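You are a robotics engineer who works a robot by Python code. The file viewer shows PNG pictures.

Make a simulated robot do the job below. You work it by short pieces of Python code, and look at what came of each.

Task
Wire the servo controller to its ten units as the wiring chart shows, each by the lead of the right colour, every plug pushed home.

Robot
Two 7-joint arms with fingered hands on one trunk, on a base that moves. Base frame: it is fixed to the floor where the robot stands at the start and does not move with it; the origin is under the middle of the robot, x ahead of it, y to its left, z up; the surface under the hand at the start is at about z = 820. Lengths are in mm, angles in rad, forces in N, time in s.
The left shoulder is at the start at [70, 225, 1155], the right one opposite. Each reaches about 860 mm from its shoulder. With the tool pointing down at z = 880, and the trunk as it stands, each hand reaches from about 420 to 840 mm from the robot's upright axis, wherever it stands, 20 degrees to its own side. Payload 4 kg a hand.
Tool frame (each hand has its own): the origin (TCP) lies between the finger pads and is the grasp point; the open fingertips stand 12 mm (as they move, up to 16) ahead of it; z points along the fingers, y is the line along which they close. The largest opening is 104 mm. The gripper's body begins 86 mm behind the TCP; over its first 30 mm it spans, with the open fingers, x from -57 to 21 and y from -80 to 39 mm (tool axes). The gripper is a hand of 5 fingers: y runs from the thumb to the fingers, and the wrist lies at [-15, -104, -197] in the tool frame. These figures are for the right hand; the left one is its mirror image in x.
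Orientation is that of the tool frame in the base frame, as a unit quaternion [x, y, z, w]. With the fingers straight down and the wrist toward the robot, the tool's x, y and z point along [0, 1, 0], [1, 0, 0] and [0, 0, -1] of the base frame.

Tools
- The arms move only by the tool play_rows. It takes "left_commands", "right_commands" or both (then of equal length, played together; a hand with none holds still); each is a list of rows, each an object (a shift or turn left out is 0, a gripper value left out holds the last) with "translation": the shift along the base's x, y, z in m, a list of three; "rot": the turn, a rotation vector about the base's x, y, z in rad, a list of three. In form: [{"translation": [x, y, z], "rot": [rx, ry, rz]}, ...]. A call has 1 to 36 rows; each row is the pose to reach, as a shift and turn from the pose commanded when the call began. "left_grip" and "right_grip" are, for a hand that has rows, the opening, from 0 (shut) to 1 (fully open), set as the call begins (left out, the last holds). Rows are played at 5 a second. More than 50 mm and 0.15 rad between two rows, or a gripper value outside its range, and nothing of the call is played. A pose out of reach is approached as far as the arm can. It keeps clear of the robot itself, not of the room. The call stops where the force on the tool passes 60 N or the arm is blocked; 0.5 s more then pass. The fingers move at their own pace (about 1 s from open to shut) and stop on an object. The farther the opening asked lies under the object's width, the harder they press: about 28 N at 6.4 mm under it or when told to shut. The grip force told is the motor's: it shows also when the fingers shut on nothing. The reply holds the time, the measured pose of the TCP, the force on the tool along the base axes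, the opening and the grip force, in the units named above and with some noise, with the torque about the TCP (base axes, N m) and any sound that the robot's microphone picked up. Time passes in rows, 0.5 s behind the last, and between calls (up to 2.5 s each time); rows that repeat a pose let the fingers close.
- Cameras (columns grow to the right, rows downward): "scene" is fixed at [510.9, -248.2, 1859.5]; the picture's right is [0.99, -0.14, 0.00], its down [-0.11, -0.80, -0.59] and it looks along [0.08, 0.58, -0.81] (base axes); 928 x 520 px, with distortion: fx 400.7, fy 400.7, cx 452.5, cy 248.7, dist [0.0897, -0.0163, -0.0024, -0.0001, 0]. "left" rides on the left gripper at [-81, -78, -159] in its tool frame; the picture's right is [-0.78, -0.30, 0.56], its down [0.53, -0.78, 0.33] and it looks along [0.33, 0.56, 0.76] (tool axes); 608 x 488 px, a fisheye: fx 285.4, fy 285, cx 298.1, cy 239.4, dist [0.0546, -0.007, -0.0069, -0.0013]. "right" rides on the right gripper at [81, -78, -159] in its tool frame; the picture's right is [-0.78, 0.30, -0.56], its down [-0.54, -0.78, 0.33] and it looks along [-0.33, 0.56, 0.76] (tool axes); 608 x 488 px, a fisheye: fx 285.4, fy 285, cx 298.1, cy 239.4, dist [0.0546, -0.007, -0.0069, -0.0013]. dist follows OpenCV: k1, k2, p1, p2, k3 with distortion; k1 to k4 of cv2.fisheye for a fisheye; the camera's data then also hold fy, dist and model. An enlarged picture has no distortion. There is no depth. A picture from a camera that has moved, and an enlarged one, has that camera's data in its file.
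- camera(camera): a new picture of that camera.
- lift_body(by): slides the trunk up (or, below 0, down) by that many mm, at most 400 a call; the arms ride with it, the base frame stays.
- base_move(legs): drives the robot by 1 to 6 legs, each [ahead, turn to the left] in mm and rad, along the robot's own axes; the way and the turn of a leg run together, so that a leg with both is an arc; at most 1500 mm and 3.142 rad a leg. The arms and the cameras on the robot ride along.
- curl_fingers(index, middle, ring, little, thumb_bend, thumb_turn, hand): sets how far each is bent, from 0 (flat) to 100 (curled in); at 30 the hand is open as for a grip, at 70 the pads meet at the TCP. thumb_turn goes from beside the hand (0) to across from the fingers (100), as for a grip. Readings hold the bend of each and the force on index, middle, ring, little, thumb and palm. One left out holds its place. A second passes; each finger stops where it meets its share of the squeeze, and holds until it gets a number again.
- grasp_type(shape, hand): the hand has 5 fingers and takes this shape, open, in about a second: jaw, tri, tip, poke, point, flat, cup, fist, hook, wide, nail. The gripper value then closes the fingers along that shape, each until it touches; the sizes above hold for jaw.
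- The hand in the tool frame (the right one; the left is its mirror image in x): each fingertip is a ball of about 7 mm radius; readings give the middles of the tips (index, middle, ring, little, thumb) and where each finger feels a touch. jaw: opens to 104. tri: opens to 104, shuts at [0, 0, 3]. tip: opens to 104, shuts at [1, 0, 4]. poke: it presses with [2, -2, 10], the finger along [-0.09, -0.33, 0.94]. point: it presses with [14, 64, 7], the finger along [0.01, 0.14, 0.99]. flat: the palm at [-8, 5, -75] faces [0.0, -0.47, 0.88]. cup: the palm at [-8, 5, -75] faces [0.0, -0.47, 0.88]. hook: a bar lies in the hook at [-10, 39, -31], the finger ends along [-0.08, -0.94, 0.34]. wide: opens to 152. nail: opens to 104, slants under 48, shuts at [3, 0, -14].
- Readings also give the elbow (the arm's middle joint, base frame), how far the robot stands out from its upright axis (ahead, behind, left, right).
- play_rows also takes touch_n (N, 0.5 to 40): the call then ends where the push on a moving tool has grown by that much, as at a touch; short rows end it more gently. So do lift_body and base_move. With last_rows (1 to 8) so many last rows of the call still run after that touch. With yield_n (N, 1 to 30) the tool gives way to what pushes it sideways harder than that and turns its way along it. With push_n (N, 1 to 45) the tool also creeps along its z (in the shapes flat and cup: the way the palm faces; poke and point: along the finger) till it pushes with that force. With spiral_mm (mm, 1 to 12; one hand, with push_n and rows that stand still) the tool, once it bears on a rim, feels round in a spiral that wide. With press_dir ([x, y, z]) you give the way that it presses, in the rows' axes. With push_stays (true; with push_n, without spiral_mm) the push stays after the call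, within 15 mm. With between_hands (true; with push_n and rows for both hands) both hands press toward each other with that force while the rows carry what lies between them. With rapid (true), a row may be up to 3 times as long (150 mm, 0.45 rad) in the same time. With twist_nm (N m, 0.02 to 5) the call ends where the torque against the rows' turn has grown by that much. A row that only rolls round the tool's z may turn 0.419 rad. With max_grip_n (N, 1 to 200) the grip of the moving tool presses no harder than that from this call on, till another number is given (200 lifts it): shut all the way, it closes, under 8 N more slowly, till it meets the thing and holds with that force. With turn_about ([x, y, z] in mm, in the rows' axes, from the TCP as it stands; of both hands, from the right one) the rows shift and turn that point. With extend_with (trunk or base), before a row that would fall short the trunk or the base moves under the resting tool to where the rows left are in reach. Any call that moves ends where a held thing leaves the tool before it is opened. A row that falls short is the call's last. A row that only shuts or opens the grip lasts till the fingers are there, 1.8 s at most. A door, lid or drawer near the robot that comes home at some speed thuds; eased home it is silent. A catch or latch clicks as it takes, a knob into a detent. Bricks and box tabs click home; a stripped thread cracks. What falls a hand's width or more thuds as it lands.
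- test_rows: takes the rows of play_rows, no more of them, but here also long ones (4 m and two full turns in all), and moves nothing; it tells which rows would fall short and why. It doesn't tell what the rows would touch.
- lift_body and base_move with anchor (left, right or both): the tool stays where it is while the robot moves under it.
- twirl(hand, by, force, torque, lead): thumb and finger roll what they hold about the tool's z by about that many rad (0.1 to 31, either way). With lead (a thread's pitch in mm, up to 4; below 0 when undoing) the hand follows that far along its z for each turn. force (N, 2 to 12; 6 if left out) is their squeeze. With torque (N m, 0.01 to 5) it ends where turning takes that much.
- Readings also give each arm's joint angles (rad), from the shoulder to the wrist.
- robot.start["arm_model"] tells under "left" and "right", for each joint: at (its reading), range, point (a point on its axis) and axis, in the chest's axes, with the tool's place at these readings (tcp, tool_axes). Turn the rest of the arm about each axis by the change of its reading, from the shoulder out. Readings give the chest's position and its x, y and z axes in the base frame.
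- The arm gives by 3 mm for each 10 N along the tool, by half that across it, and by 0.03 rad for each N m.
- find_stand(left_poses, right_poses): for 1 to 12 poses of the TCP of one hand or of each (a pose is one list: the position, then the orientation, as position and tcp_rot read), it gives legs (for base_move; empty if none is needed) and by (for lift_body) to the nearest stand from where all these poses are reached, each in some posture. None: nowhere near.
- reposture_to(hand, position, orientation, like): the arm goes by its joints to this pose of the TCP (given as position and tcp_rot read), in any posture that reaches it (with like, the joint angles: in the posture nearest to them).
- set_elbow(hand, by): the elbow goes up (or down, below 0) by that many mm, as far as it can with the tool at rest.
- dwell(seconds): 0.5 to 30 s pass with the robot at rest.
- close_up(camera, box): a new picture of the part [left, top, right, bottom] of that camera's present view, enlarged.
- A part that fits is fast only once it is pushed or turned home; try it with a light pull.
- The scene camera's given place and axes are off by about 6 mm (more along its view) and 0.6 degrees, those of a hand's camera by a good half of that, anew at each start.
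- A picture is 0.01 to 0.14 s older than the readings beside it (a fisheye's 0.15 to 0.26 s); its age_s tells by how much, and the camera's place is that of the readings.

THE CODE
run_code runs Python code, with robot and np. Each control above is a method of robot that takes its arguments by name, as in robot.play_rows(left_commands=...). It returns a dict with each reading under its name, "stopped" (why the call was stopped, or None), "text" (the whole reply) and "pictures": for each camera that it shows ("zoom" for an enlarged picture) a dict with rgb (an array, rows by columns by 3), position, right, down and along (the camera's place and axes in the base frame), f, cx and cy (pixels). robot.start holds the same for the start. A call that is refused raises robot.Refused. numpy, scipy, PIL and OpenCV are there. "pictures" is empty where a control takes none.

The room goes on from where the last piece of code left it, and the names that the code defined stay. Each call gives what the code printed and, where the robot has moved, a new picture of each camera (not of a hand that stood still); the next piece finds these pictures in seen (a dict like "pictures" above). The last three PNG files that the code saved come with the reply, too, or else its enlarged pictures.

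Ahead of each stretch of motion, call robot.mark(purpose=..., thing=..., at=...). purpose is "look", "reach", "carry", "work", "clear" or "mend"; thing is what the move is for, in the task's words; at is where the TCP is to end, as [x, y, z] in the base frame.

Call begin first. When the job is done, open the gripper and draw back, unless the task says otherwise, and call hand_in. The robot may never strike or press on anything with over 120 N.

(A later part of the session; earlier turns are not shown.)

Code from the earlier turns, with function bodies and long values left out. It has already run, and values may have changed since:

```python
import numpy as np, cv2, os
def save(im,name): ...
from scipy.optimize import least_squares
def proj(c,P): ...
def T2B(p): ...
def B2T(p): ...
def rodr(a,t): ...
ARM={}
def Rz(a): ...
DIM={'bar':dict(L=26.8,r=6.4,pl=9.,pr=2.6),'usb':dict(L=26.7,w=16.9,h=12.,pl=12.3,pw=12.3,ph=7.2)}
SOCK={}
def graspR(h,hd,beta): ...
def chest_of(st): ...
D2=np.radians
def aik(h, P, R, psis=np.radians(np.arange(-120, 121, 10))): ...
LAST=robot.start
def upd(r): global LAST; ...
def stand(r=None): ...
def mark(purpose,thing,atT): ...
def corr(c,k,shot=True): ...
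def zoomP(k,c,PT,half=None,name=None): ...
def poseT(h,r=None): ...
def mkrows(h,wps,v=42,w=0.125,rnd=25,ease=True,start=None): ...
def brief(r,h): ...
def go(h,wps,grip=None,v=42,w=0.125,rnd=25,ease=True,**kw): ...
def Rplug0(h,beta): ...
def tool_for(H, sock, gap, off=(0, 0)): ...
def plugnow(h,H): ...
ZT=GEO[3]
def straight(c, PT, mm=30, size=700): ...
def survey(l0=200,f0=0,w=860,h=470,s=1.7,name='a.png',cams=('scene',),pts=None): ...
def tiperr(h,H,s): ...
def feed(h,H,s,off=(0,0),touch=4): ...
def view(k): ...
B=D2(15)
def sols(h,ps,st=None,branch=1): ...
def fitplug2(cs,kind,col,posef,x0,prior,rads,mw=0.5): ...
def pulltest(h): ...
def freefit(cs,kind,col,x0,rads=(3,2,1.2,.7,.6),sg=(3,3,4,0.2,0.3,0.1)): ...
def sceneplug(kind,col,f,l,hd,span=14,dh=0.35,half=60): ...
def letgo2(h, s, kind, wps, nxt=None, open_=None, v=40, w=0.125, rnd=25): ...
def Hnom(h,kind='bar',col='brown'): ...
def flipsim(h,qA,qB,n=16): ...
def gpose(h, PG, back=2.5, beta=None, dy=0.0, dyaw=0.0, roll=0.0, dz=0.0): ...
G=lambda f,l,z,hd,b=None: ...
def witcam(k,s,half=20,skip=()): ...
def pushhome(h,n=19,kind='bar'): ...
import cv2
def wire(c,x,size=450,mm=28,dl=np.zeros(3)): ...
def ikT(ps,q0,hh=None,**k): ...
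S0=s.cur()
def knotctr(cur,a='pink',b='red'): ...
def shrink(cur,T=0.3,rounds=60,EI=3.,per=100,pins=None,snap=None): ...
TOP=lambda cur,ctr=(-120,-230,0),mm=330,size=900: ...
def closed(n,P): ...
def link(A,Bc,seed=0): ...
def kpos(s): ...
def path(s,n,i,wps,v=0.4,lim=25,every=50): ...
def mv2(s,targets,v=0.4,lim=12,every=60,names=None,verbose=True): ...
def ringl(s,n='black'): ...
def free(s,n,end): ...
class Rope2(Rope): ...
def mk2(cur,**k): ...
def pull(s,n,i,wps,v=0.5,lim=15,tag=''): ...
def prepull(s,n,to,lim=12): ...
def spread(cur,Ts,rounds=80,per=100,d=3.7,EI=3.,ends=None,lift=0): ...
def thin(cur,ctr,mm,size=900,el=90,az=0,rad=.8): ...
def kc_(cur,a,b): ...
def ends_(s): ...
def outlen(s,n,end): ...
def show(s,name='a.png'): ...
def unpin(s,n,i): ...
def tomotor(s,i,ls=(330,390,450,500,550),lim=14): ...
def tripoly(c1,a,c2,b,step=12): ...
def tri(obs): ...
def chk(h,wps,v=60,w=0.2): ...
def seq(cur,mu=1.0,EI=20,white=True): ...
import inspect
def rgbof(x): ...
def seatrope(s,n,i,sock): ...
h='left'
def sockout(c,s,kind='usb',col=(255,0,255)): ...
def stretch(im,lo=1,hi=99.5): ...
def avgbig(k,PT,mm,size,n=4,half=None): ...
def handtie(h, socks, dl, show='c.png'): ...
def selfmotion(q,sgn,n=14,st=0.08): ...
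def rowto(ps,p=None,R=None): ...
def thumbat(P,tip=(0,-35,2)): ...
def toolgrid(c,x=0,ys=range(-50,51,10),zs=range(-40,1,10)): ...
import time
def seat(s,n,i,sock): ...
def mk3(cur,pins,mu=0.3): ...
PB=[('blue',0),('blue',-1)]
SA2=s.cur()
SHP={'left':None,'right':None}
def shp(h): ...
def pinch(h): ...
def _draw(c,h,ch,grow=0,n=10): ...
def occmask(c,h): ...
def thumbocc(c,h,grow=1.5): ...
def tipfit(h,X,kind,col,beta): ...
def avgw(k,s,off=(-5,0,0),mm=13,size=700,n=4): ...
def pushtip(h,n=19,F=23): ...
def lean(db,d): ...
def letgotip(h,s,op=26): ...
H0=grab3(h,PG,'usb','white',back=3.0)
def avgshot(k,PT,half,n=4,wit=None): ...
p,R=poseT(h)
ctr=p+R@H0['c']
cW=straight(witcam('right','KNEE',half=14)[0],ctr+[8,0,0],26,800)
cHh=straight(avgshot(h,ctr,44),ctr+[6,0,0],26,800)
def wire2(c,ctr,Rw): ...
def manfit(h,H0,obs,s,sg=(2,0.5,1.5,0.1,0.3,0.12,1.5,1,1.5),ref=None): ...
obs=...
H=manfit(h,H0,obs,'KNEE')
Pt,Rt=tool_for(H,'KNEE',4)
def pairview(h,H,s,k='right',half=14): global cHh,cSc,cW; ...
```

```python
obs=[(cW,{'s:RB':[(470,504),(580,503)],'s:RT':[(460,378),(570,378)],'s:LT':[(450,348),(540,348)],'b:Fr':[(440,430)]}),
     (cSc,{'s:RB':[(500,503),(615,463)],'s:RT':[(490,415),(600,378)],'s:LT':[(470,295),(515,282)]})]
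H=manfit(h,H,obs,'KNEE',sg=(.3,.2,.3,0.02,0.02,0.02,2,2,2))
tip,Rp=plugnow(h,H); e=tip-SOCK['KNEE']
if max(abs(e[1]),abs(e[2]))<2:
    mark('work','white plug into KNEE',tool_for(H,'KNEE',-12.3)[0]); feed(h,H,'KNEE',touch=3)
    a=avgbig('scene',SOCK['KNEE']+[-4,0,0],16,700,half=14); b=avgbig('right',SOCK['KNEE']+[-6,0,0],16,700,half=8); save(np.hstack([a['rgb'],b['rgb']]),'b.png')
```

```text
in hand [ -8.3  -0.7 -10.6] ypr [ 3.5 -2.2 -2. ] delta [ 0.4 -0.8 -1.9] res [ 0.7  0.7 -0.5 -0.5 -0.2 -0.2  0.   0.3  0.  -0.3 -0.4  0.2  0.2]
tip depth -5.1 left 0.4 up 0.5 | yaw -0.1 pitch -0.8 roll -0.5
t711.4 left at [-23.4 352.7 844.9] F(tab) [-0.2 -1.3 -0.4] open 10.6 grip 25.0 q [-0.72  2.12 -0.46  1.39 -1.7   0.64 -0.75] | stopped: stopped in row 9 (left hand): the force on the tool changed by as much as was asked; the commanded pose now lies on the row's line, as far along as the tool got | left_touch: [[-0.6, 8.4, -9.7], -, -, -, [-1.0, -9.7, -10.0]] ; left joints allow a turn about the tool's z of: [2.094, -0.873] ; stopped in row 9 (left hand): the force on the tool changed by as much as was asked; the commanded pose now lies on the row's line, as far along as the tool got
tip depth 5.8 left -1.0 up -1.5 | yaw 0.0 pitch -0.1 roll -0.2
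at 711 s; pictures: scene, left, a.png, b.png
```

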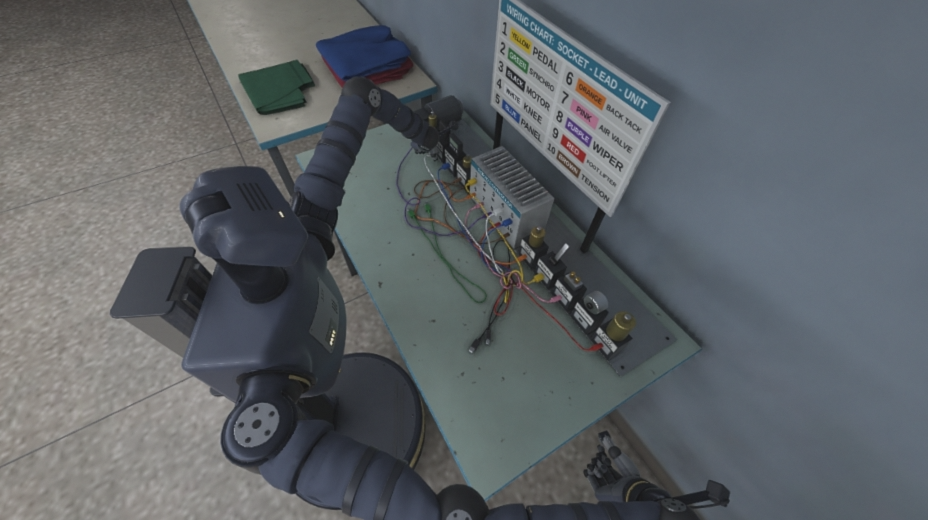

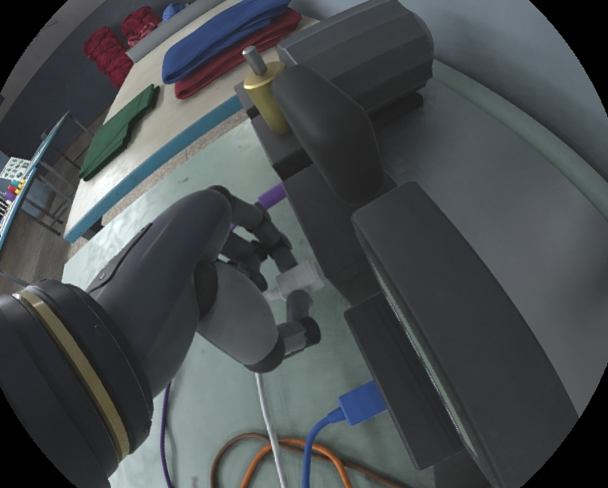

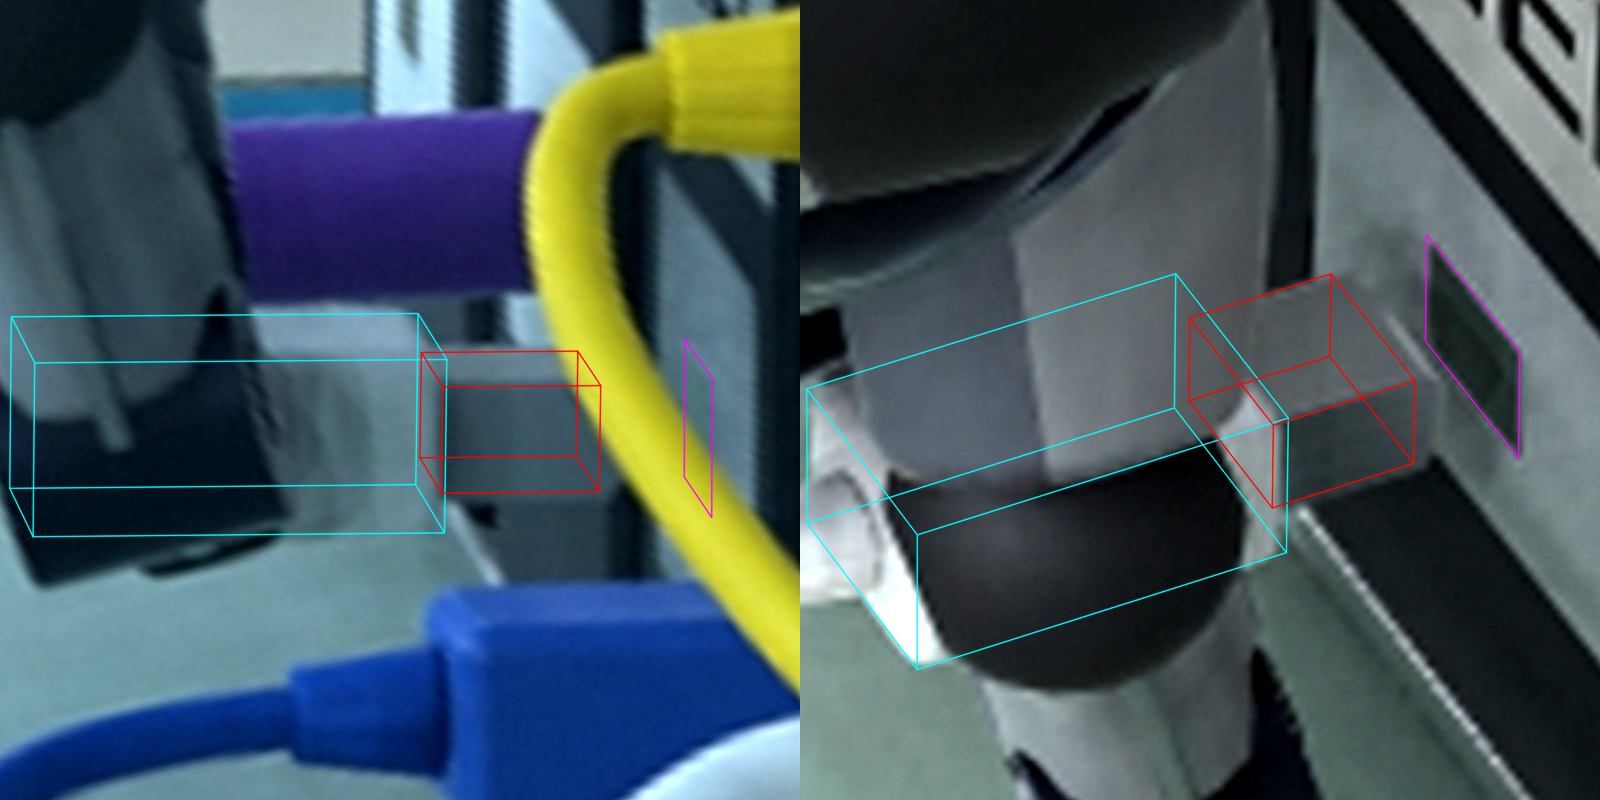

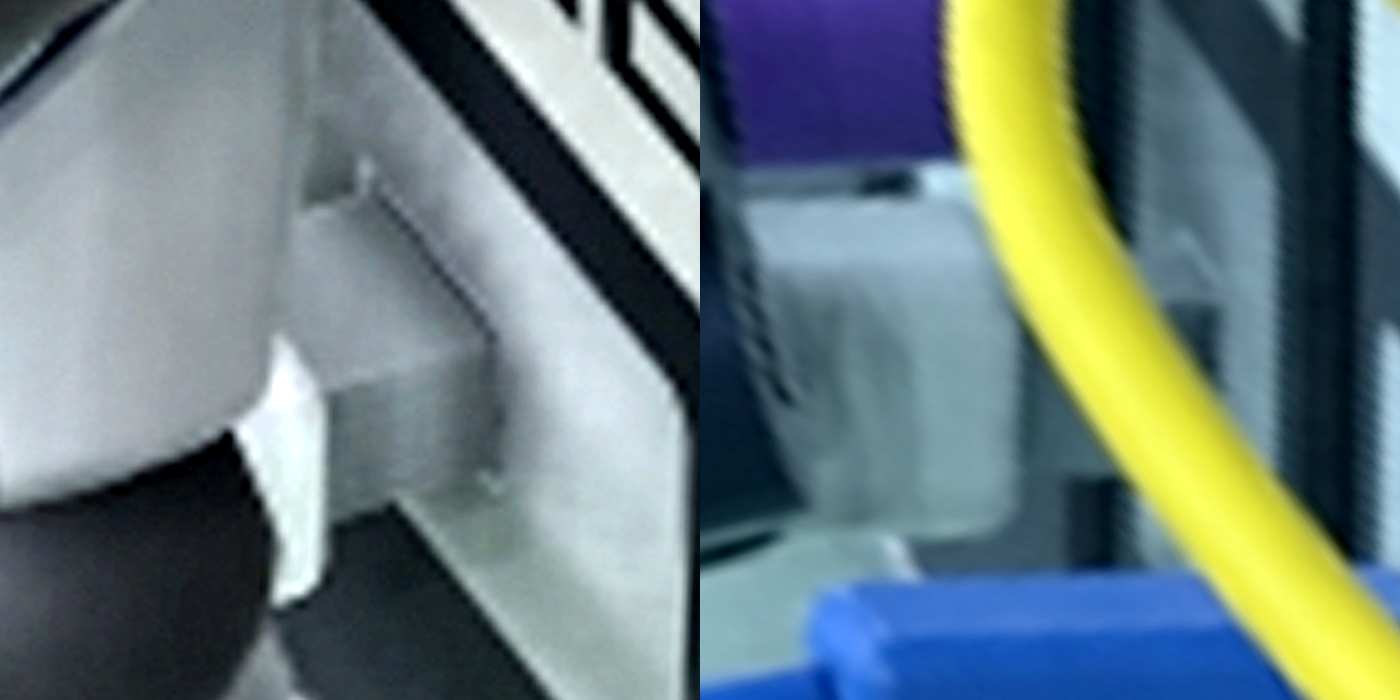

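```python
snap,d=pushhome(h,kind='usb')
if snap: pulltest(h)
a=avgbig('scene',SOCK['KNEE']+[-8,0,0],20,700,half=14); b=avgbig('right',SOCK['KNEE']+[-8,0,0],18,700,half=8); save(np.hstack([a['rgb'],b['rgb']]),'b.png')
Zs=survey(l0=260,f0=-20,w=760,h=340,s=1.9,name='a.png')
```

```text
t713.8 left at [ -9.9 354.1 845.4] F(tab) [-16.6  -3.7   1.6] open 10.9 grip 25.1 q [-0.79  2.1  -0.36  1.3  -1.65  0.67 -0.83] | stopped: None | left_mean force: [-13.15, -6.84, 0.64] ; left_touch: [[0.5, 8.6, -8.6], -, -, -, [3.2, -8.6, -10.9]] ; right_mean force: [0.02, 0.05, 0.02] ; left joints allow a turn about the tool's z of: [1.92, -0.698] ; heard: snap
push: went [13.5  1.4  0.5] snap True
t715.3 left at [-14.3 352.5 846.5] F(tab) [ 6.1 -0.  -0.5] open 10.6 grip 24.7 q [-0.74  2.11 -0.41  1.35 -1.68  0.65 -0.8 ] | stopped: None | left_mean force: [0.58, 0.93, 0.1] ; left_touch: [[-3.8, 7.6, -8.7], -, -, -, [-0.1, -9.1, -10.8]] ; right_mean force: [-0.23, -0.09, 0.19] ; left joints allow a turn about the tool's z of: [2.094, -0.873]
pull: went [-4.4 -1.5  1.1]
at 715 s; pictures: scene, left, b.png, a.png
```

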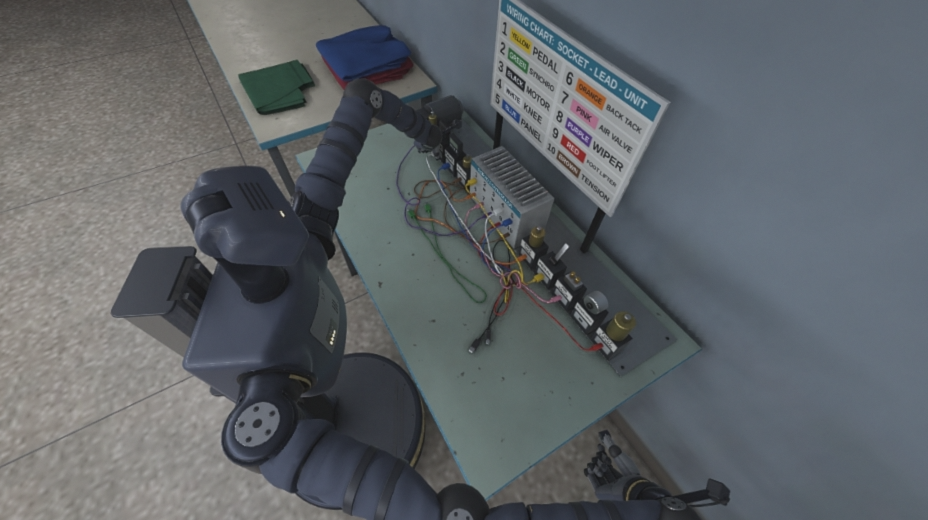

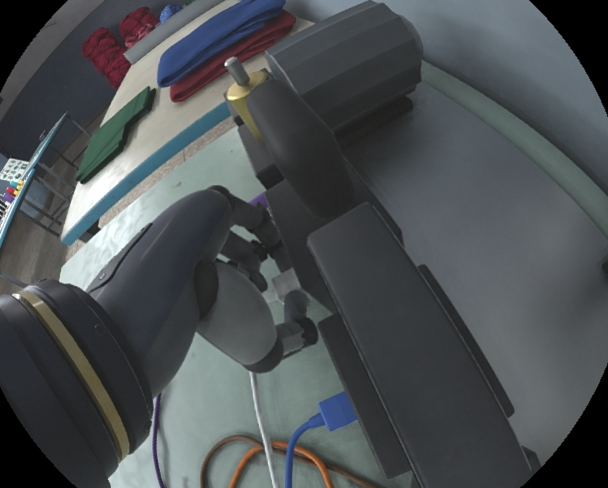

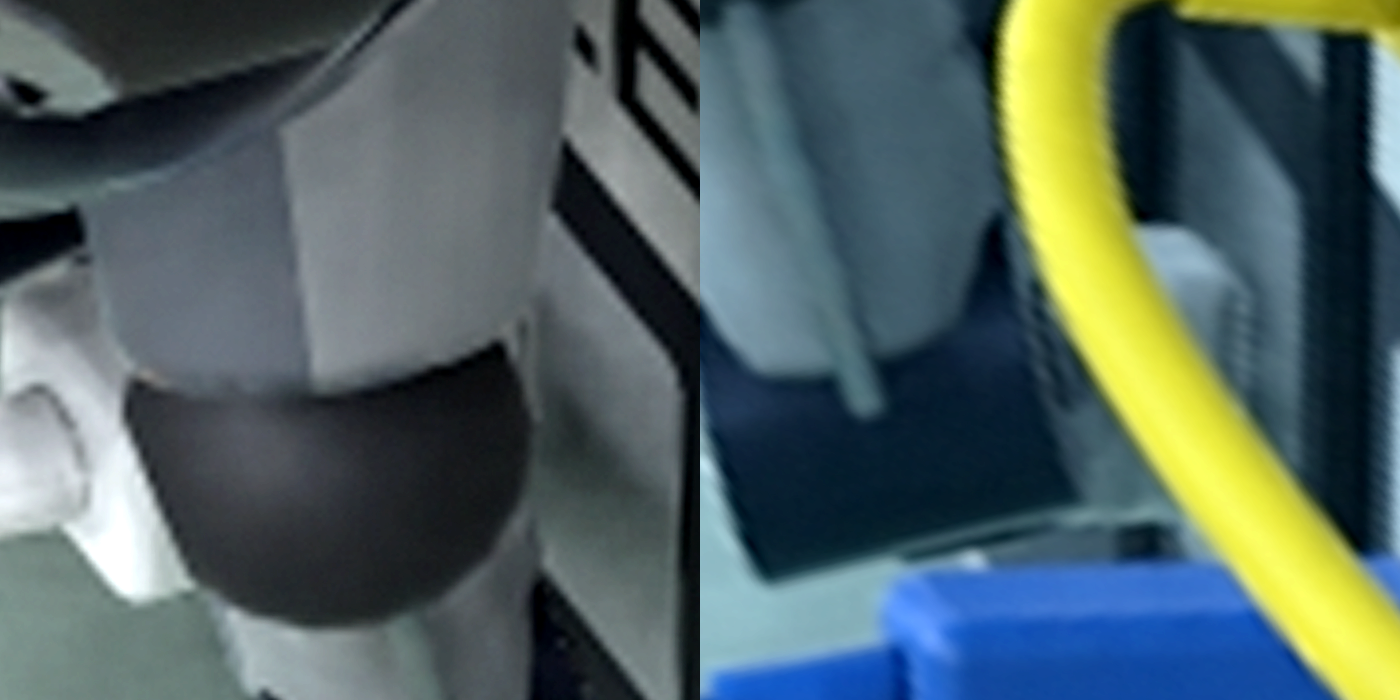

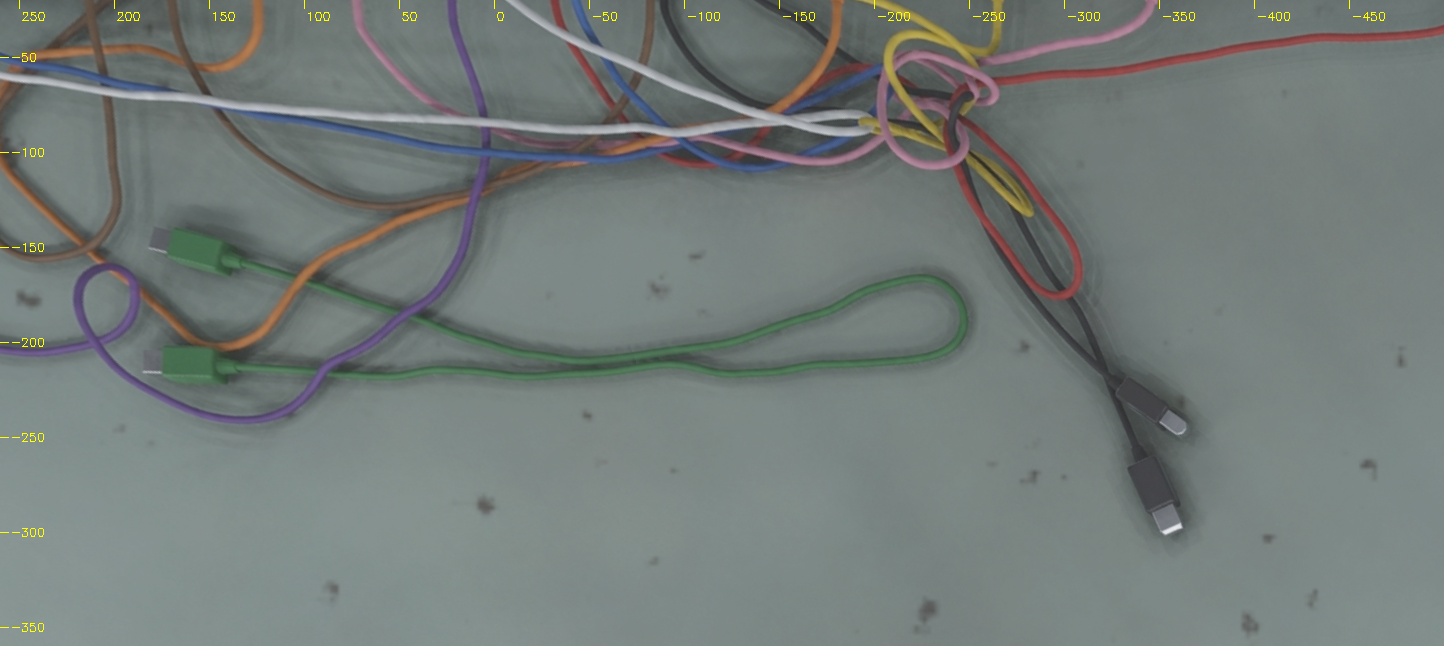

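```python
PW=PB+[('white',0),('white',-1)]
print(SA2['black'][0].round(),SA2['black'][-1].round(),S0['black'][0].round(),S0['black'][-1].round())
print([S0['black'][i].round().tolist() for i in (20,40,50,60)],[S0['black'][-i].round().tolist() for i in (20,40,50,60)])
t=time.time(); RES={}
def runblack(cur,i3,iM,mu,lim=25):
    s=mk3(cur,PW,mu=mu)
    pull(s,'black',i3,[(-230,-280,70),(-190,-100,90),(-140,20,105)],tag='mu %.2f to 3'%mu); seat(s,'black',i3,'3'); print('   other end',s.cur()['black'][iM].round())
    pull(s,'black',iM,[(-230,-200,70),(-150,100,70),(-100,250,55)],tag='   left',lim=lim)
    for l in (350,420,480,530):
        if not pull(s,'black',iM,[(-80,l,48)],tag='   ',lim=lim): break
    return s.cur()
RES['a']=runblack(SA2,0,-1,0.3); print(time.time()-t)
```

```text
[-260. -367.    2.] [-246. -389.    2.] [-236. -357.    6.] [-240. -348.    6.]
[[-179.0, -338.0, 9.0], [-131.0, -305.0, 19.0], [-126.0, -286.0, 38.0], [-113.0, -284.0, 53.0]] [[-183.0, -351.0, 2.0], [-134.0, -321.0, 11.0], [-119.0, -297.0, 19.0], [-114.0, -268.0, 21.0]]
mu 0.30 to 3 black[0] -> [-140.   20.  105.]  max 0.8 last 0.5 | knot [-137. -236.   21.] pen 0.0 | bl 0.5/0.0
   seat 3 black[0] -> [-41.  -4. 109.]  max 0.3 last 0.3 | knot [-133. -239.   17.] pen 0.0 | 
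   other end [-210. -361.    2.]
   left black[-1] -> [-100.  250.   55.]  max 1.5 last 1.5 | knot [-126. -229.    7.] pen 0.1 | bl 0.2/1.2
    black[-1] -> [-80. 350.  48.]  max 1.7 last 1.4 | knot [-111. -195.   16.] pen 0.1 | pi 0.0/0.6 bl 0.3/1.1
    black[-1] -> [-80. 420.  48.]  max 1.6 last 1.6 | knot [ -93. -172.   32.] pen 0.1 | pi 0.0/0.5 bl 0.5/1.6
    black[-1] -> [-80. 480.  48.]  max 2.0 last 2.0 | knot [ -75. -145.   34.] pen 0.1 | pi 0.0/1.0 bl 0.7/2.0
    black[-1] -> [-80. 530.  48.]  max 2.7 last 2.7 | knot [ -65. -123.   39.] pen 0.2 | pi 0.0/1.9 re 0.0/0.5 ye 0.1/0.5 bl 1.3/2.9
46.63903450965881
at 715 s; pictures: none, as the robot has not moved
```

```python
t=time.time(); RES['b']=runblack(SA2,-1,0,0.3); print(time.time()-t)
save(np.vstack([TOP(RES[k],(-100,-100,0),300,1500)[550:950] for k in 'ab']),'a.png')
```

```text
mu 0.30 to 3 black[-1] -> [-140.   20.  105.]  max 0.4 last 0.3 | knot [-128. -266.   17.] pen 0.0 | 
   seat 3 black[-1] -> [-41.  -4. 109.]  max 0.3 last 0.3 | knot [-128. -265.   15.] pen 0.0 | 
   other end [-193. -136.    2.]
   left black[0] -> [-100.  250.   55.]  max 1.1 last 0.8 | knot [-126. -201.   10.] pen 0.1 | bl 0.6/0.3
    black[0] -> [-80. 350.  48.]  max 1.2 last 0.8 | knot [-119. -181.   14.] pen 0.0 | bl 0.8/0.4
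    black[0] -> [-80. 420.  48.]  max 1.7 last 1.4 | knot [-106. -157.   19.] pen 0.1 | pi 0.0/0.5 bl 1.3/0.7
    black[0] -> [-80. 480.  48.]  max 2.2 last 2.2 | knot [ -90. -135.   28.] pen 0.2 | pi 0.0/0.9 bl 2.3/0.8
    black[0] -> [-80. 530.  48.]  max 2.9 last 2.9 | knot [ -79. -112.   32.] pen 0.2 | pi 0.0/1.7 bl 2.6/0.8
36.193387508392334
at 715 s; pictures: a.png
```

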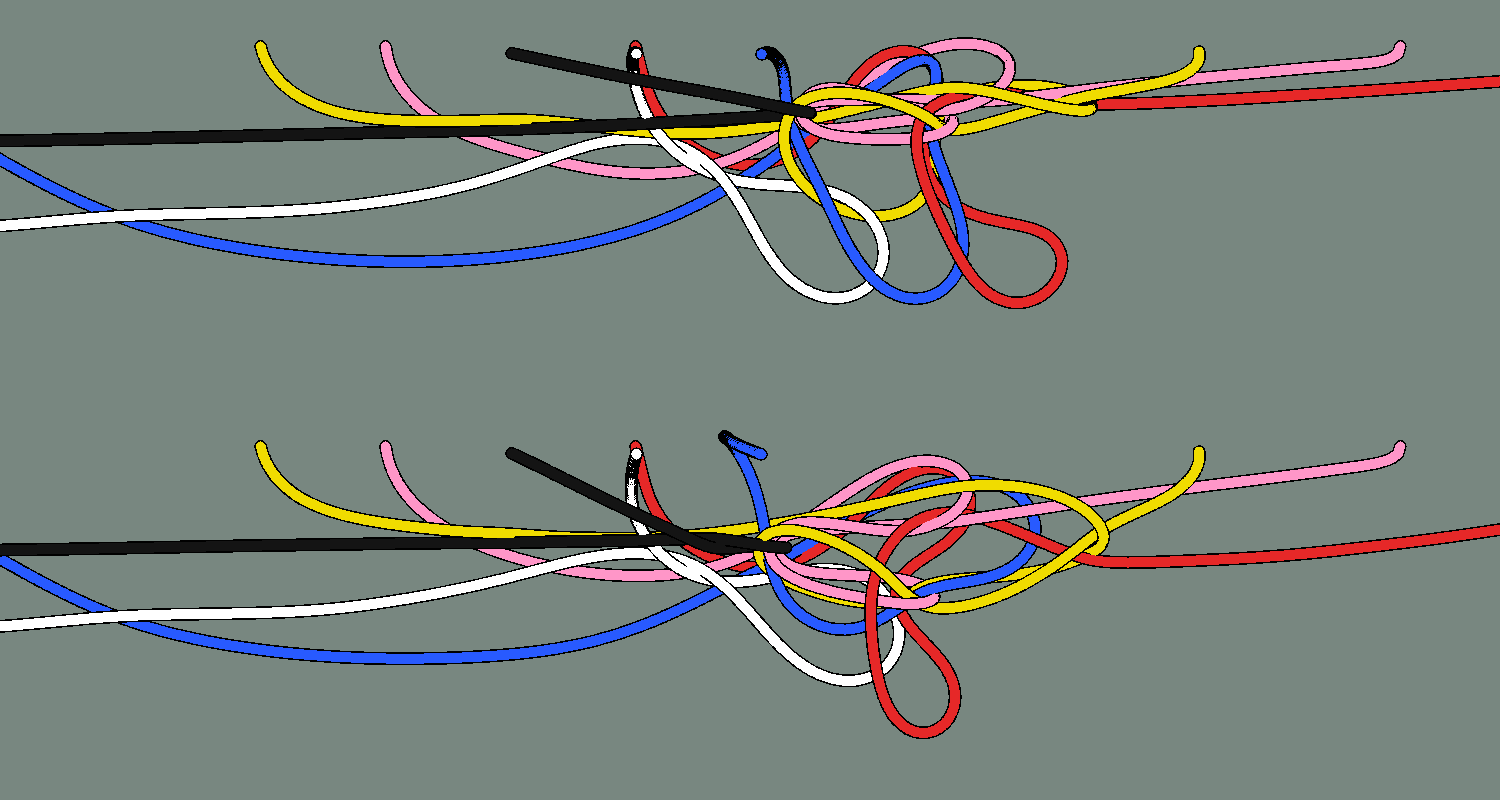

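```python
PG,im=sceneplug('usb','green',-152,156,D2(76)); PGg=PG
cS=corr(zoomP('scene',view('scene'),[-250,-343,ZT+6],34),'scene'); cR_=corr(zoomP('right',view('right'),[-250,-343,ZT+6],45),'right')
XK1,i1=freefit([cS,cR_],'usb','black',[-273,-347,ZT+6,D2(203),0,0],sg=(4,4,2,0.2,0.1,0.1))
XK2,i2=freefit([cS,cR_],'usb','black',[-233,-344,ZT+8.5,D2(233),0,D2(90)],sg=(4,4,2,0.2,0.1,0.1))
save(np.vstack([np.hstack(i1),np.hstack(i2)]),'a.png'); save(im,'b.png')
```

```text
green score 0.82 [-152.7  153.   824.6] hd 74.4 pitch -0.1 roll -3.0
[-275.5 -346.   822.5] [205.2  -5.1 -12.4] sd [0.1 0.1 0.1] [0.3 0.5 0.6]
[-232.4 -343.7  826.3] [234.7  -0.2  90.1] sd [0.1 0.1 0.1] [0.2 0.5 0.5]
at 715 s; pictures: a.png, b.png
```

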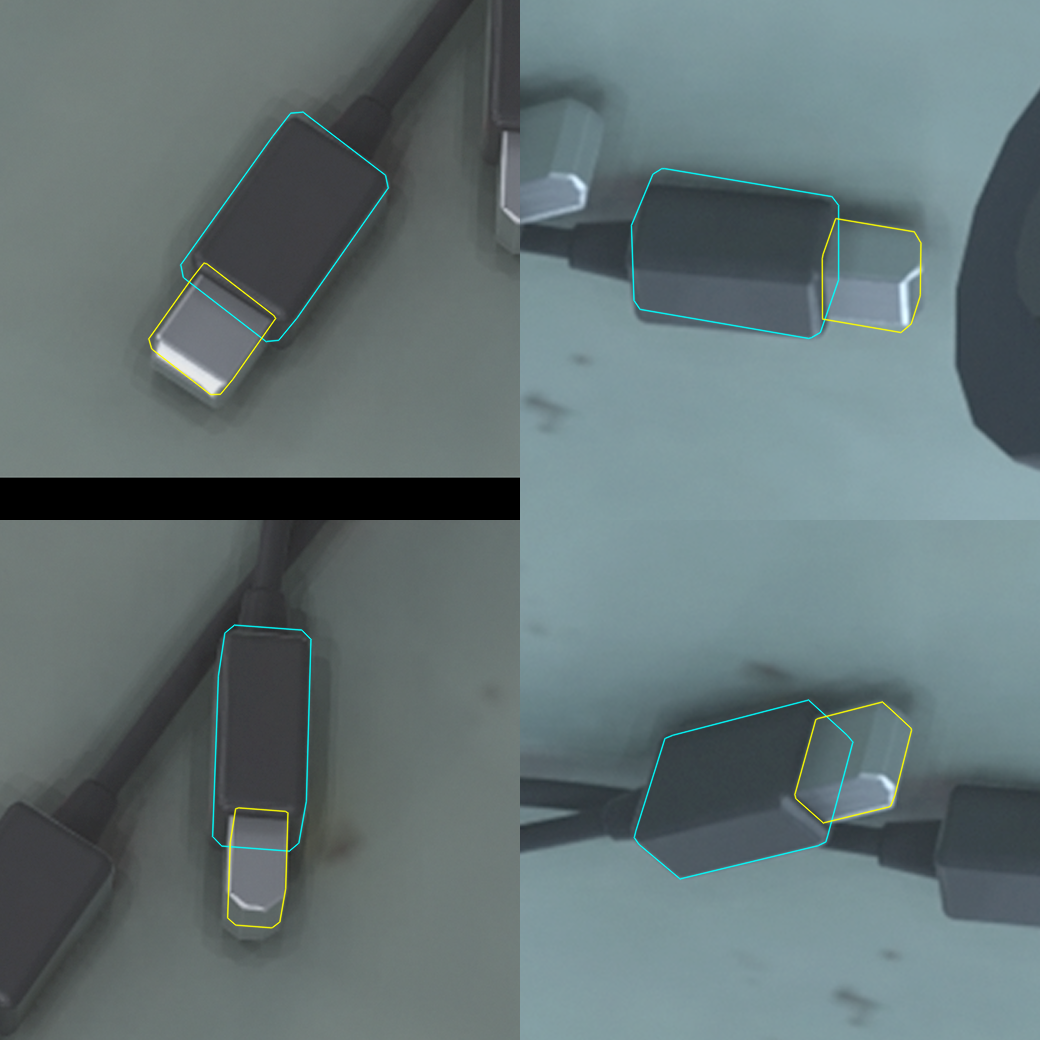

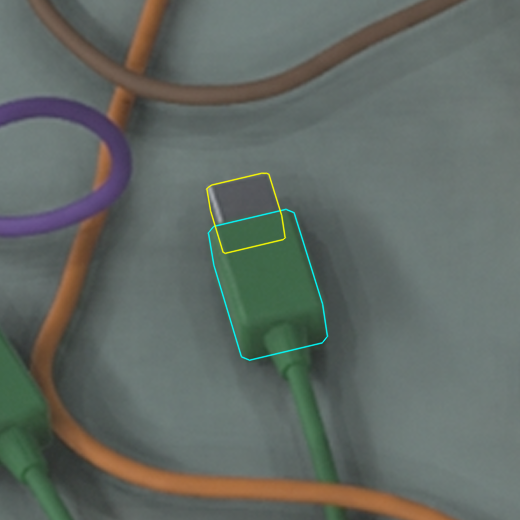

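```python
SHP['left']='tip'; B19=D2(19)
Hn=Hnom(h,'usb','green'); Hn['c']=pinch(h)+Hn['R']@[7,0,-4]
poses={'G1':gpose(h,PGg,7,B19),'s2':tool_for(Hn,'2',-20),'K2 235':gpose(h,np.array([-222,-352,0,D2(235)]),7,B19),'K2 215':gpose(h,np.array([-225,-352,0,D2(215)]),7,B19),'K1':gpose(h,np.array([-275,-346,0,D2(204)]),3),'s3':tool_for(Hn,'3',-20)}
for k,ps in poses.items():
    print(k)
    for br in (1,-1):
        o=sols(h,ps,None,br); print('  br',br,len(o),[(round(np.degrees(s_[0])),s_[1].round(1).tolist()) for s_ in o[::max(1,len(o)//4)]])
SHP['left']=None
```

```text
G1
  br 1 9 [(10, [1.2, 1.3, -1.5, 1.6, -1.6, 2.0, 0.6]), (30, [1.9, 1.2, -2.5, 1.6, -1.4, 1.7, 0.6]), (50, [-1.0, 2.2, 0.2, 1.6, -1.1, 1.5, 0.5]), (70, [-1.0, 2.4, -0.1, 1.6, -0.9, 1.2, 0.4]), (120, [2.0, 0.2, 2.5, 1.6, 0.0, 1.0, -0.3])]
  br -1 8 [(10, [1.2, 1.3, -1.5, 1.6, 1.5, -2.0, -2.5]), (30, [1.9, 1.2, -2.5, 1.6, 1.8, -1.7, -2.5]), (50, [-1.0, 2.2, 0.2, 1.6, 2.0, -1.5, -2.6]), (70, [-1.0, 2.4, -0.1, 1.6, 2.3, -1.2, -2.8])]
s2
  br 1 13 [(-120, [0.8, -0.1, 0.6, 1.7, 1.9, 1.7, -2.1]), (0, [1.5, 1.2, -1.5, 1.7, -2.2, 1.9, -0.6]), (20, [-1.1, 2.1, 0.9, 1.7, -1.9, 1.7, -0.4]), (40, [-0.9, 2.3, 0.4, 1.7, -1.7, 1.4, -0.4]), (120, [2.2, -0.1, 2.6, 1.7, -0.3, 0.5, -1.0])]
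  br -1 13 [(-120, [0.8, -0.1, 0.6, 1.7, -1.2, -1.7, 1.0]), (0, [1.5, 1.2, -1.5, 1.7, 1.0, -1.9, 2.6]), (20, [-1.1, 2.1, 0.9, 1.7, 1.2, -1.7, 2.7]), (40, [-0.9, 2.3, 0.4, 1.7, 1.4, -1.4, 2.8]), (120, [2.2, -0.1, 2.6, 1.7, 2.8, -0.5, 2.1])]
K2 235
  br 1 13 [(-80, [0.2, 0.1, -0.3, 2.0, -2.8, 1.5, -2.7]), (-50, [0.5, 0.5, -0.7, 2.0, -2.6, 1.3, -2.3]), (-20, [0.9, 0.7, -1.2, 2.0, -2.5, 1.1, -1.9]), (10, [1.5, 0.7, -1.9, 2.0, -2.5, 0.8, -1.4]), (40, [1.9, 0.5, -2.5, 2.0, -2.7, 0.6, -0.8])]
  br -1 16 [(-110, [0.2, -0.3, -0.0, 2.0, 0.0, -1.6, -0.0]), (-70, [0.3, 0.2, -0.4, 2.0, 0.4, -1.5, 0.6]), (-30, [0.7, 0.7, -1.0, 2.0, 0.6, -1.2, 1.1]), (10, [1.5, 0.7, -1.9, 2.0, 0.6, -0.8, 1.7])]
K2 215
  br 1 13 [(-100, [0.3, -0.2, -0.0, 1.9, -2.8, 1.7, 2.9]), (-50, [0.5, 0.5, -0.6, 1.9, -2.3, 1.3, -2.7]), (-20, [0.9, 0.7, -1.2, 1.9, -2.2, 0.9, -2.4]), (10, [1.5, 0.8, -1.9, 1.9, -2.1, 0.6, -2.1]), (40, [1.9, 0.5, -2.5, 1.9, -2.6, 0.2, -1.3])]
  br -1 16 [(-110, [0.3, -0.3, 0.1, 1.9, 0.2, -1.7, -0.3]), (-70, [0.4, 0.2, -0.3, 1.9, 0.7, -1.5, 0.2]), (-30, [0.7, 0.7, -1.0, 1.9, 0.9, -1.1, 0.6]), (10, [1.5, 0.8, -1.9, 1.9, 1.0, -0.6, 1.1])]
K1
  br 1 13 [(-100, [0.2, -0.2, -0.1, 2.0, -2.8, 1.8, 2.8]), (-50, [0.5, 0.5, -0.7, 2.0, -2.3, 1.3, -2.8]), (-20, [0.9, 0.7, -1.2, 2.0, -2.2, 1.0, -2.5]), (10, [1.5, 0.7, -1.9, 2.0, -2.2, 0.6, -2.2]), (40, [1.9, 0.5, -2.5, 2.0, -2.7, 0.3, -1.4])]
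  br -1 16 [(-110, [0.2, -0.3, -0.0, 2.0, 0.2, -1.8, -0.5]), (-70, [0.3, 0.2, -0.4, 2.0, 0.7, -1.6, 0.1]), (-30, [0.7, 0.7, -1.0, 2.0, 0.9, -1.1, 0.5]), (10, [1.5, 0.7, -1.9, 2.0, 1.0, -0.6, 1.0])]
s3
  br 1 10 [(-120, [0.8, -0.2, 0.6, 1.7, 1.9, 1.8, -2.0]), (-100, [0.7, 0.0, 0.3, 1.7, 2.2, 2.0, -1.9]), (10, [1.7, 1.0, -1.9, 1.7, -2.0, 1.9, -0.4]), (30, [2.1, 0.9, -2.4, 1.7, -1.8, 1.6, -0.3]), (40, [-0.9, 2.4, 0.5, 1.7, -1.7, 1.5, -0.3])]
  br -1 10 [(-120, [0.8, -0.2, 0.6, 1.7, -1.2, -1.8, 1.1]), (-100, [0.7, 0.0, 0.3, 1.7, -1.0, -2.0, 1.3]), (10, [1.7, 1.0, -1.9, 1.7, 1.1, -1.9, 2.7]), (30, [2.1, 0.9, -2.4, 1.7, 1.4, -1.6, 2.8]), (40, [-0.9, 2.4, 0.5, 1.7, 1.5, -1.5, 2.8])]
at 715 s; pictures: none, as the robot has not moved
```

```python
SHP['left']='tip'; tgtG,RgG=gpose(h,PGg,7,B19); SHP['left']=None
q0=np.array(LAST['left_joint angles']); p,R=poseT(h)
for A,Bp in (((p+[-32,0,45],R),(tgtG+[0,0,110],RgG)),(G(-110,330,ZT+130,15),(tgtG+[0,0,110],RgG)),(G(-110,330,ZT+130,15),G(-160,170,ZT+130,55,B19))):
    qA,e=ikT(A,q0); print('A',qA.round(2),round(e,1))
    for s_ in sols(h,Bp,None,1):
        if s_[1][1]<1.57 and -0.2<s_[0]<0.8:
            o=flipsim(h,qA,s_[1]); a,b=o[0,:3],o[-1,:3]; d=np.linalg.norm(np.cross(o[:,:3]-a,(b-a)/np.linalg.norm(b-a)),axis=1).max()
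            print('  psi',round(np.degrees(s_[0])),s_[1].round(2),'dev %.0f'%d,'max f %.0f min z %.0f'%(o[:,3].max(),o[:,4].min()),o[[4,8,12],:3].round().tolist())
```

```text
A [-0.46  2.19 -0.65  1.54 -1.71  0.66 -0.77] 0.0
A [-0.24  2.35 -0.76  1.77 -1.55  0.86 -0.56] 0.0
A [-0.24  2.35 -0.76  1.77 -1.55  0.86 -0.56] 0.0
at 715 s; pictures: none, as the robot has not moved
```

```python
def sols2(h,ps,br=1,st=None,psis=np.radians(np.arange(-40,81,5))):
    cp,cR=chest_of(stand() if st is None else st); return [s for s in aik(h,cR.T@(np.array(ps[0],float)-cp),cR.T@ps[1],psis) if np.sign(s[1][5])==br]
for Bp in ((tgtG+[0,0,110],RgG),(tgtG+[0,0,60],RgG),(tgtG+[0,0,25],RgG),G(-170,170,ZT+110,30,B19),G(-190,150,ZT+110,45,B19)):
    print([(round(np.degrees(s_[0])),s_[1].round(2).tolist()) for s_ in sols2(h,Bp) if s_[1][1]<1.57][::2])
for A in ((p+[-32,0,45],R),G(-110,330,ZT+130,15)):
  qA,e=ikT(A,q0)
  for Bp in ((tgtG+[0,0,70],RgG),G(-170,170,ZT+110,30,B19)):
    for s_ in sols2(h,Bp)[::2]:
        if s_[1][1]<1.57 and -0.2<s_[0]<0.8:
            o=flipsim(h,qA,s_[1]); a,b=o[0,:3],o[-1,:3]; d=np.linalg.norm(np.cross(o[:,:3]-a,(b-a)/np.linalg.norm(b-a)),axis=1).max()
            print('  psi',round(np.degrees(s_[0])),s_[1].round(2),'dev %.0f'%d,'max f %.0f min z %.0f'%(o[:,3].max(),o[:,4].min()),o[[4,8,12],:3].round().tolist())
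    print()
```

```text
[]
[(15, [1.83, 1.33, -2.14, 1.67, -1.46, 1.97, 0.63]), (25, [2.15, 1.24, -2.56, 1.67, -1.36, 1.84, 0.61])]
[(10, [1.34, 1.33, -1.64, 1.64, -1.57, 1.99, 0.63]), (20, [1.79, 1.29, -2.21, 1.64, -1.46, 1.86, 0.62])]
[]
[]
  psi 15 [ 1.91  1.33 -2.19  1.68 -1.45  1.98  0.63] dev 167 max f -8 min z 749 [[-154.0, 400.0, 851.0], [-204.0, 312.0, 780.0], [-192.0, 198.0, 792.0]]


  psi 15 [ 1.91  1.33 -2.19  1.68 -1.45  1.98  0.63] dev 169 max f -54 min z 777 [[-207.0, 369.0, 886.0], [-240.0, 291.0, 806.0], [-212.0, 192.0, 806.0]]
at 715 s; pictures: none, as the robot has not moved
```

```python
r=letgo2(h,'KNEE','usb',None,open_=24)
a=avgbig('scene',SOCK['KNEE']+[-8,0,0],20,600,half=14); b=avgbig('left',SOCK['KNEE']+[-12,0,0],26,600,half=40); save(np.hstack([a['rgb'],b['rgb']]),'a.png')
ps=poseT(h); el=B2T(LAST['left_elbow']); cp,cR=chest_of(stand()); print('elbow',el.round(),'shoulder',(cR@ARM[h]['S']+cp).round(),ARM[h]['ax'][0])
for s_ in sols2(h,ps): print(round(np.degrees(s_[0])),s_[1].round(2),(cR@s_[3]+cp).round())
```

```text
t719.0 left at [-47.5 354.  889.7] F(tab) [ 0.1 -0.2 -0.3] open 24.6 grip 0.1 q [-0.49  2.2  -0.65  1.53 -1.69  0.64 -0.77] | stopped: None | left joints allow a turn about the tool's z of: [2.618, -1.396]
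elbow [-311.  195. 1310.] shoulder [-526.   -4. 1152.] [ 0. -1. -0.]
-35 [-0.22  1.04  0.62  1.53 -2.82  1.65 -1.59] [-412.  264.  995.]
-35 [ 2.92  2.1  -2.52  1.53 -2.82  1.65 -1.59] [-412.  264.  995.]
-30 [-0.29  1.09  0.62  1.53 -2.75  1.63 -1.53] [-415.  273. 1010.]
-30 [ 2.85  2.06 -2.52  1.53 -2.75  1.63 -1.53] [-415.  273. 1010.]
-25 [-0.37  1.13  0.63  1.53 -2.69  1.61 -1.48] [-417.  281. 1026.]
-25 [ 2.78  2.01 -2.52  1.53 -2.69  1.61 -1.48] [-417.  281. 1026.]
-20 [-0.45  1.18  0.64  1.53 -2.63  1.58 -1.42] [-418.  289. 1042.]
-20 [ 2.69  1.96 -2.5   1.53 -2.63  1.58 -1.42] [-418.  289. 1042.]
-15 [-0.55  1.23  0.67  1.53 -2.57  1.55 -1.37] [-419.  295. 1059.]
-15 [ 2.59  1.91 -2.47  1.53 -2.57  1.55 -1.37] [-419.  295. 1059.]
-10 [-0.67  1.27  0.71  1.53 -2.51  1.51 -1.32] [-418.  299. 1077.]
-10 [ 2.47  1.87 -2.43  1.53 -2.51  1.51 -1.32] [-418.  299. 1077.]
-5 [-0.82  1.32  0.79  1.53 -2.45  1.47 -1.27] [-417.  303. 1094.]
-5 [ 2.33  1.83 -2.35  1.53 -2.45  1.47 -1.27] [-417.  303. 1094.]
0 [-1.    1.35  0.91  1.53 -2.39  1.43 -1.22] [-415.  305. 1112.]
0 [ 2.14  1.79 -2.23  1.53 -2.39  1.43 -1.22] [-415.  305. 1112.]
5 [ 1.89  1.76 -2.06  1.53 -2.34  1.39 -1.18] [-413.  306. 1130.]
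10 [ 1.57  1.73 -1.81  1.53 -2.29  1.34 -1.13] [-409.  305. 1148.]
15 [ 1.21  1.73 -1.51  1.53 -2.24  1.29 -1.09] [-405.  303. 1165.]
20 [ 0.86  1.74 -1.23  1.53 -2.19  1.25 -1.05] [-399.  300. 1182.]
25 [ 0.57  1.77 -1.01  1.53 -2.14  1.19 -1.02] [-394.  296. 1198.]
30 [ 0.34  1.8  -0.86  1.53 -2.09  1.14 -0.98] [-387.  290. 1214.]
35 [ 0.17  1.84 -0.76  1.53 -2.04  1.09 -0.95] [-380.  283. 1229.]
40 [ 0.04  1.89 -0.69  1.53 -2.    1.03 -0.92] [-373.  274. 1243.]
45 [-0.07  1.93 -0.65  1.53 -1.95  0.97 -0.89] [-365.  265. 1256.]
50 [-0.16  1.98 -0.63  1.53 -1.91  0.91 -0.86] [-356.  255. 1268.]
55 [ 2.9   1.11  2.52  1.53 -1.86  0.86 -0.84] [-347.  243. 1279.]
55 [-0.24  2.03 -0.62  1.53 -1.86  0.86 -0.84] [-347.  243. 1279.]
60 [ 2.82  1.07  2.52  1.53 -1.81  0.8  -0.82] [-338.  231. 1289.]
60 [-0.32  2.07 -0.62  1.53 -1.81  0.8  -0.82] [-338.  231. 1289.]
65 [ 2.76  1.02  2.51  1.53 -1.77  0.74 -0.8 ] [-329.  218. 1297.]
65 [-0.39  2.12 -0.63  1.53 -1.77  0.74 -0.8 ] [-329.  218. 1297.]
70 [ 2.69  0.97  2.5   1.53 -1.72  0.67 -0.78] [-319.  205. 1304.]
70 [-0.45  2.17 -0.64  1.53 -1.72  0.67 -0.78] [-319.  205. 1304.]
75 [ 2.63  0.93  2.49  1.53 -1.67  0.61 -0.77] [-309.  190. 1309.]
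75 [-0.51  2.22 -0.65  1.53 -1.67  0.61 -0.77] [-309.  190. 1309.]
80 [ 2.57  0.88  2.47  1.53 -1.61  0.55 -0.76] [-300.  176. 1313.]
80 [-0.57  2.26 -0.67  1.53 -1.61  0.55 -0.76] [-300.  176. 1313.]
at 719 s; pictures: scene, left, a.png
```

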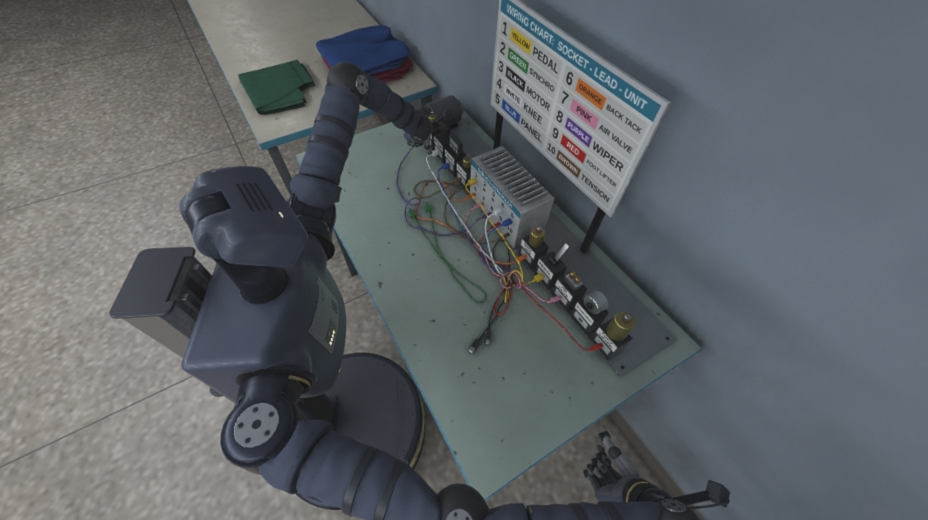

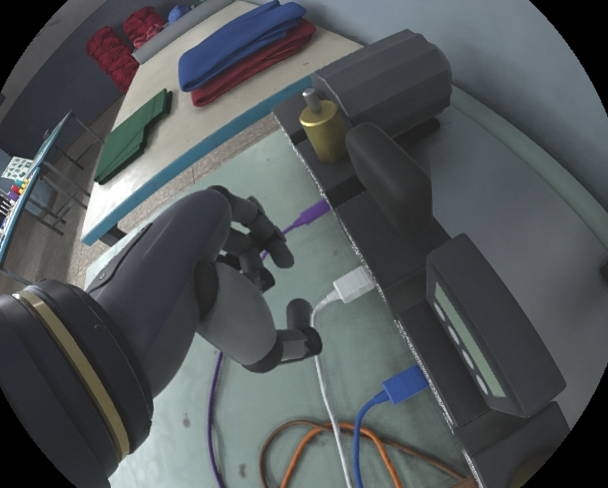

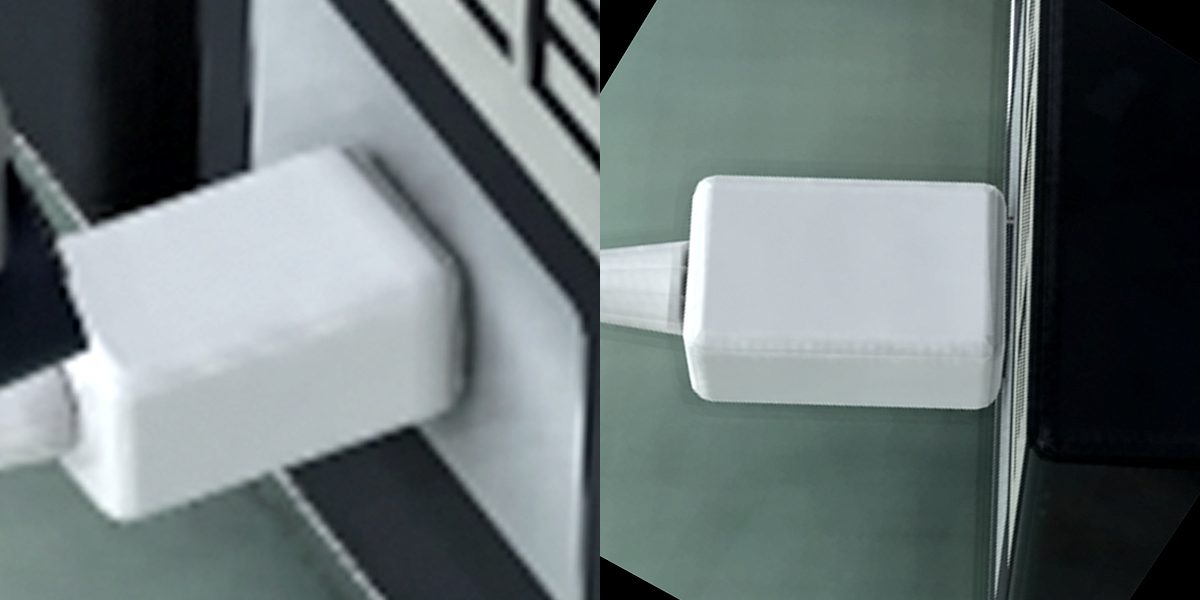

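```python
mark('reach','green plug',tgtG)
r=upd(robot.set_elbow(hand=h,by=-165)); brief(r,h); print(B2T(LAST['left_elbow']).round())
SHP['left']='tip'; P2=tool_for(Hn,'2',17); PK=gpose(h,np.array([-222,-352,0,D2(235)]),7,B19); SHP['left']=None
tail=[(tgtG+[0,0,40],RgG),G(-120,90,ZT+110,25),P2,G(-150,0,ZT+150,30),G(-230,-200,ZT+120,130),(PK[0]+[0,0,60],graspR(h,D2(215),B19)),PK]
cands={'a':[G(-90,200,ZT+85,0),G(-135,140,ZT+85,25,B19),(tgtG+[0,0,55],RgG)],
       'b':[G(-110,230,ZT+85,10),(tgtG+[0,0,55],RgG)],
       'c':[G(-120,260,ZT+85,35),(tgtG+[0,0,55],RgG)]}
def testlong(h,first,rest,v=40,w=0.125,rnd=30):
    r1=mkrows(h,first,v=v,w=w,rnd=rnd); p0,R0=poseT(h); rows=list(r1); prev=first[-1]
    # long rows for the rest, turned by the short way step by step
    rv=np.array(r1[-1]['rot'])
    for ps in rest:
        rows.append(rowto(ps,p0,R0))
    t=robot.test_rows(**{h+'_commands':rows})['text']; return len(r1),len(rows),t.split('\n')[0][:230]
for k,w in cands.items(): print(k,testlong(h,w,tail))
```

```text
t722.6 left at [-46.2 354.5 890. ] F(tab) [-0.2 -0.3 -0.4] open 24.6 grip 0.1 q [ 1.54  1.73 -1.77  1.53 -2.28  1.35 -1.14] | stopped: None | 
[-409.  304. 1147.]
a (17, 24, 'every row is in reach')
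b (15, 22, 'every row is in reach')
c (13, 20, 'every row is in reach')
at 723 s; pictures: scene
```

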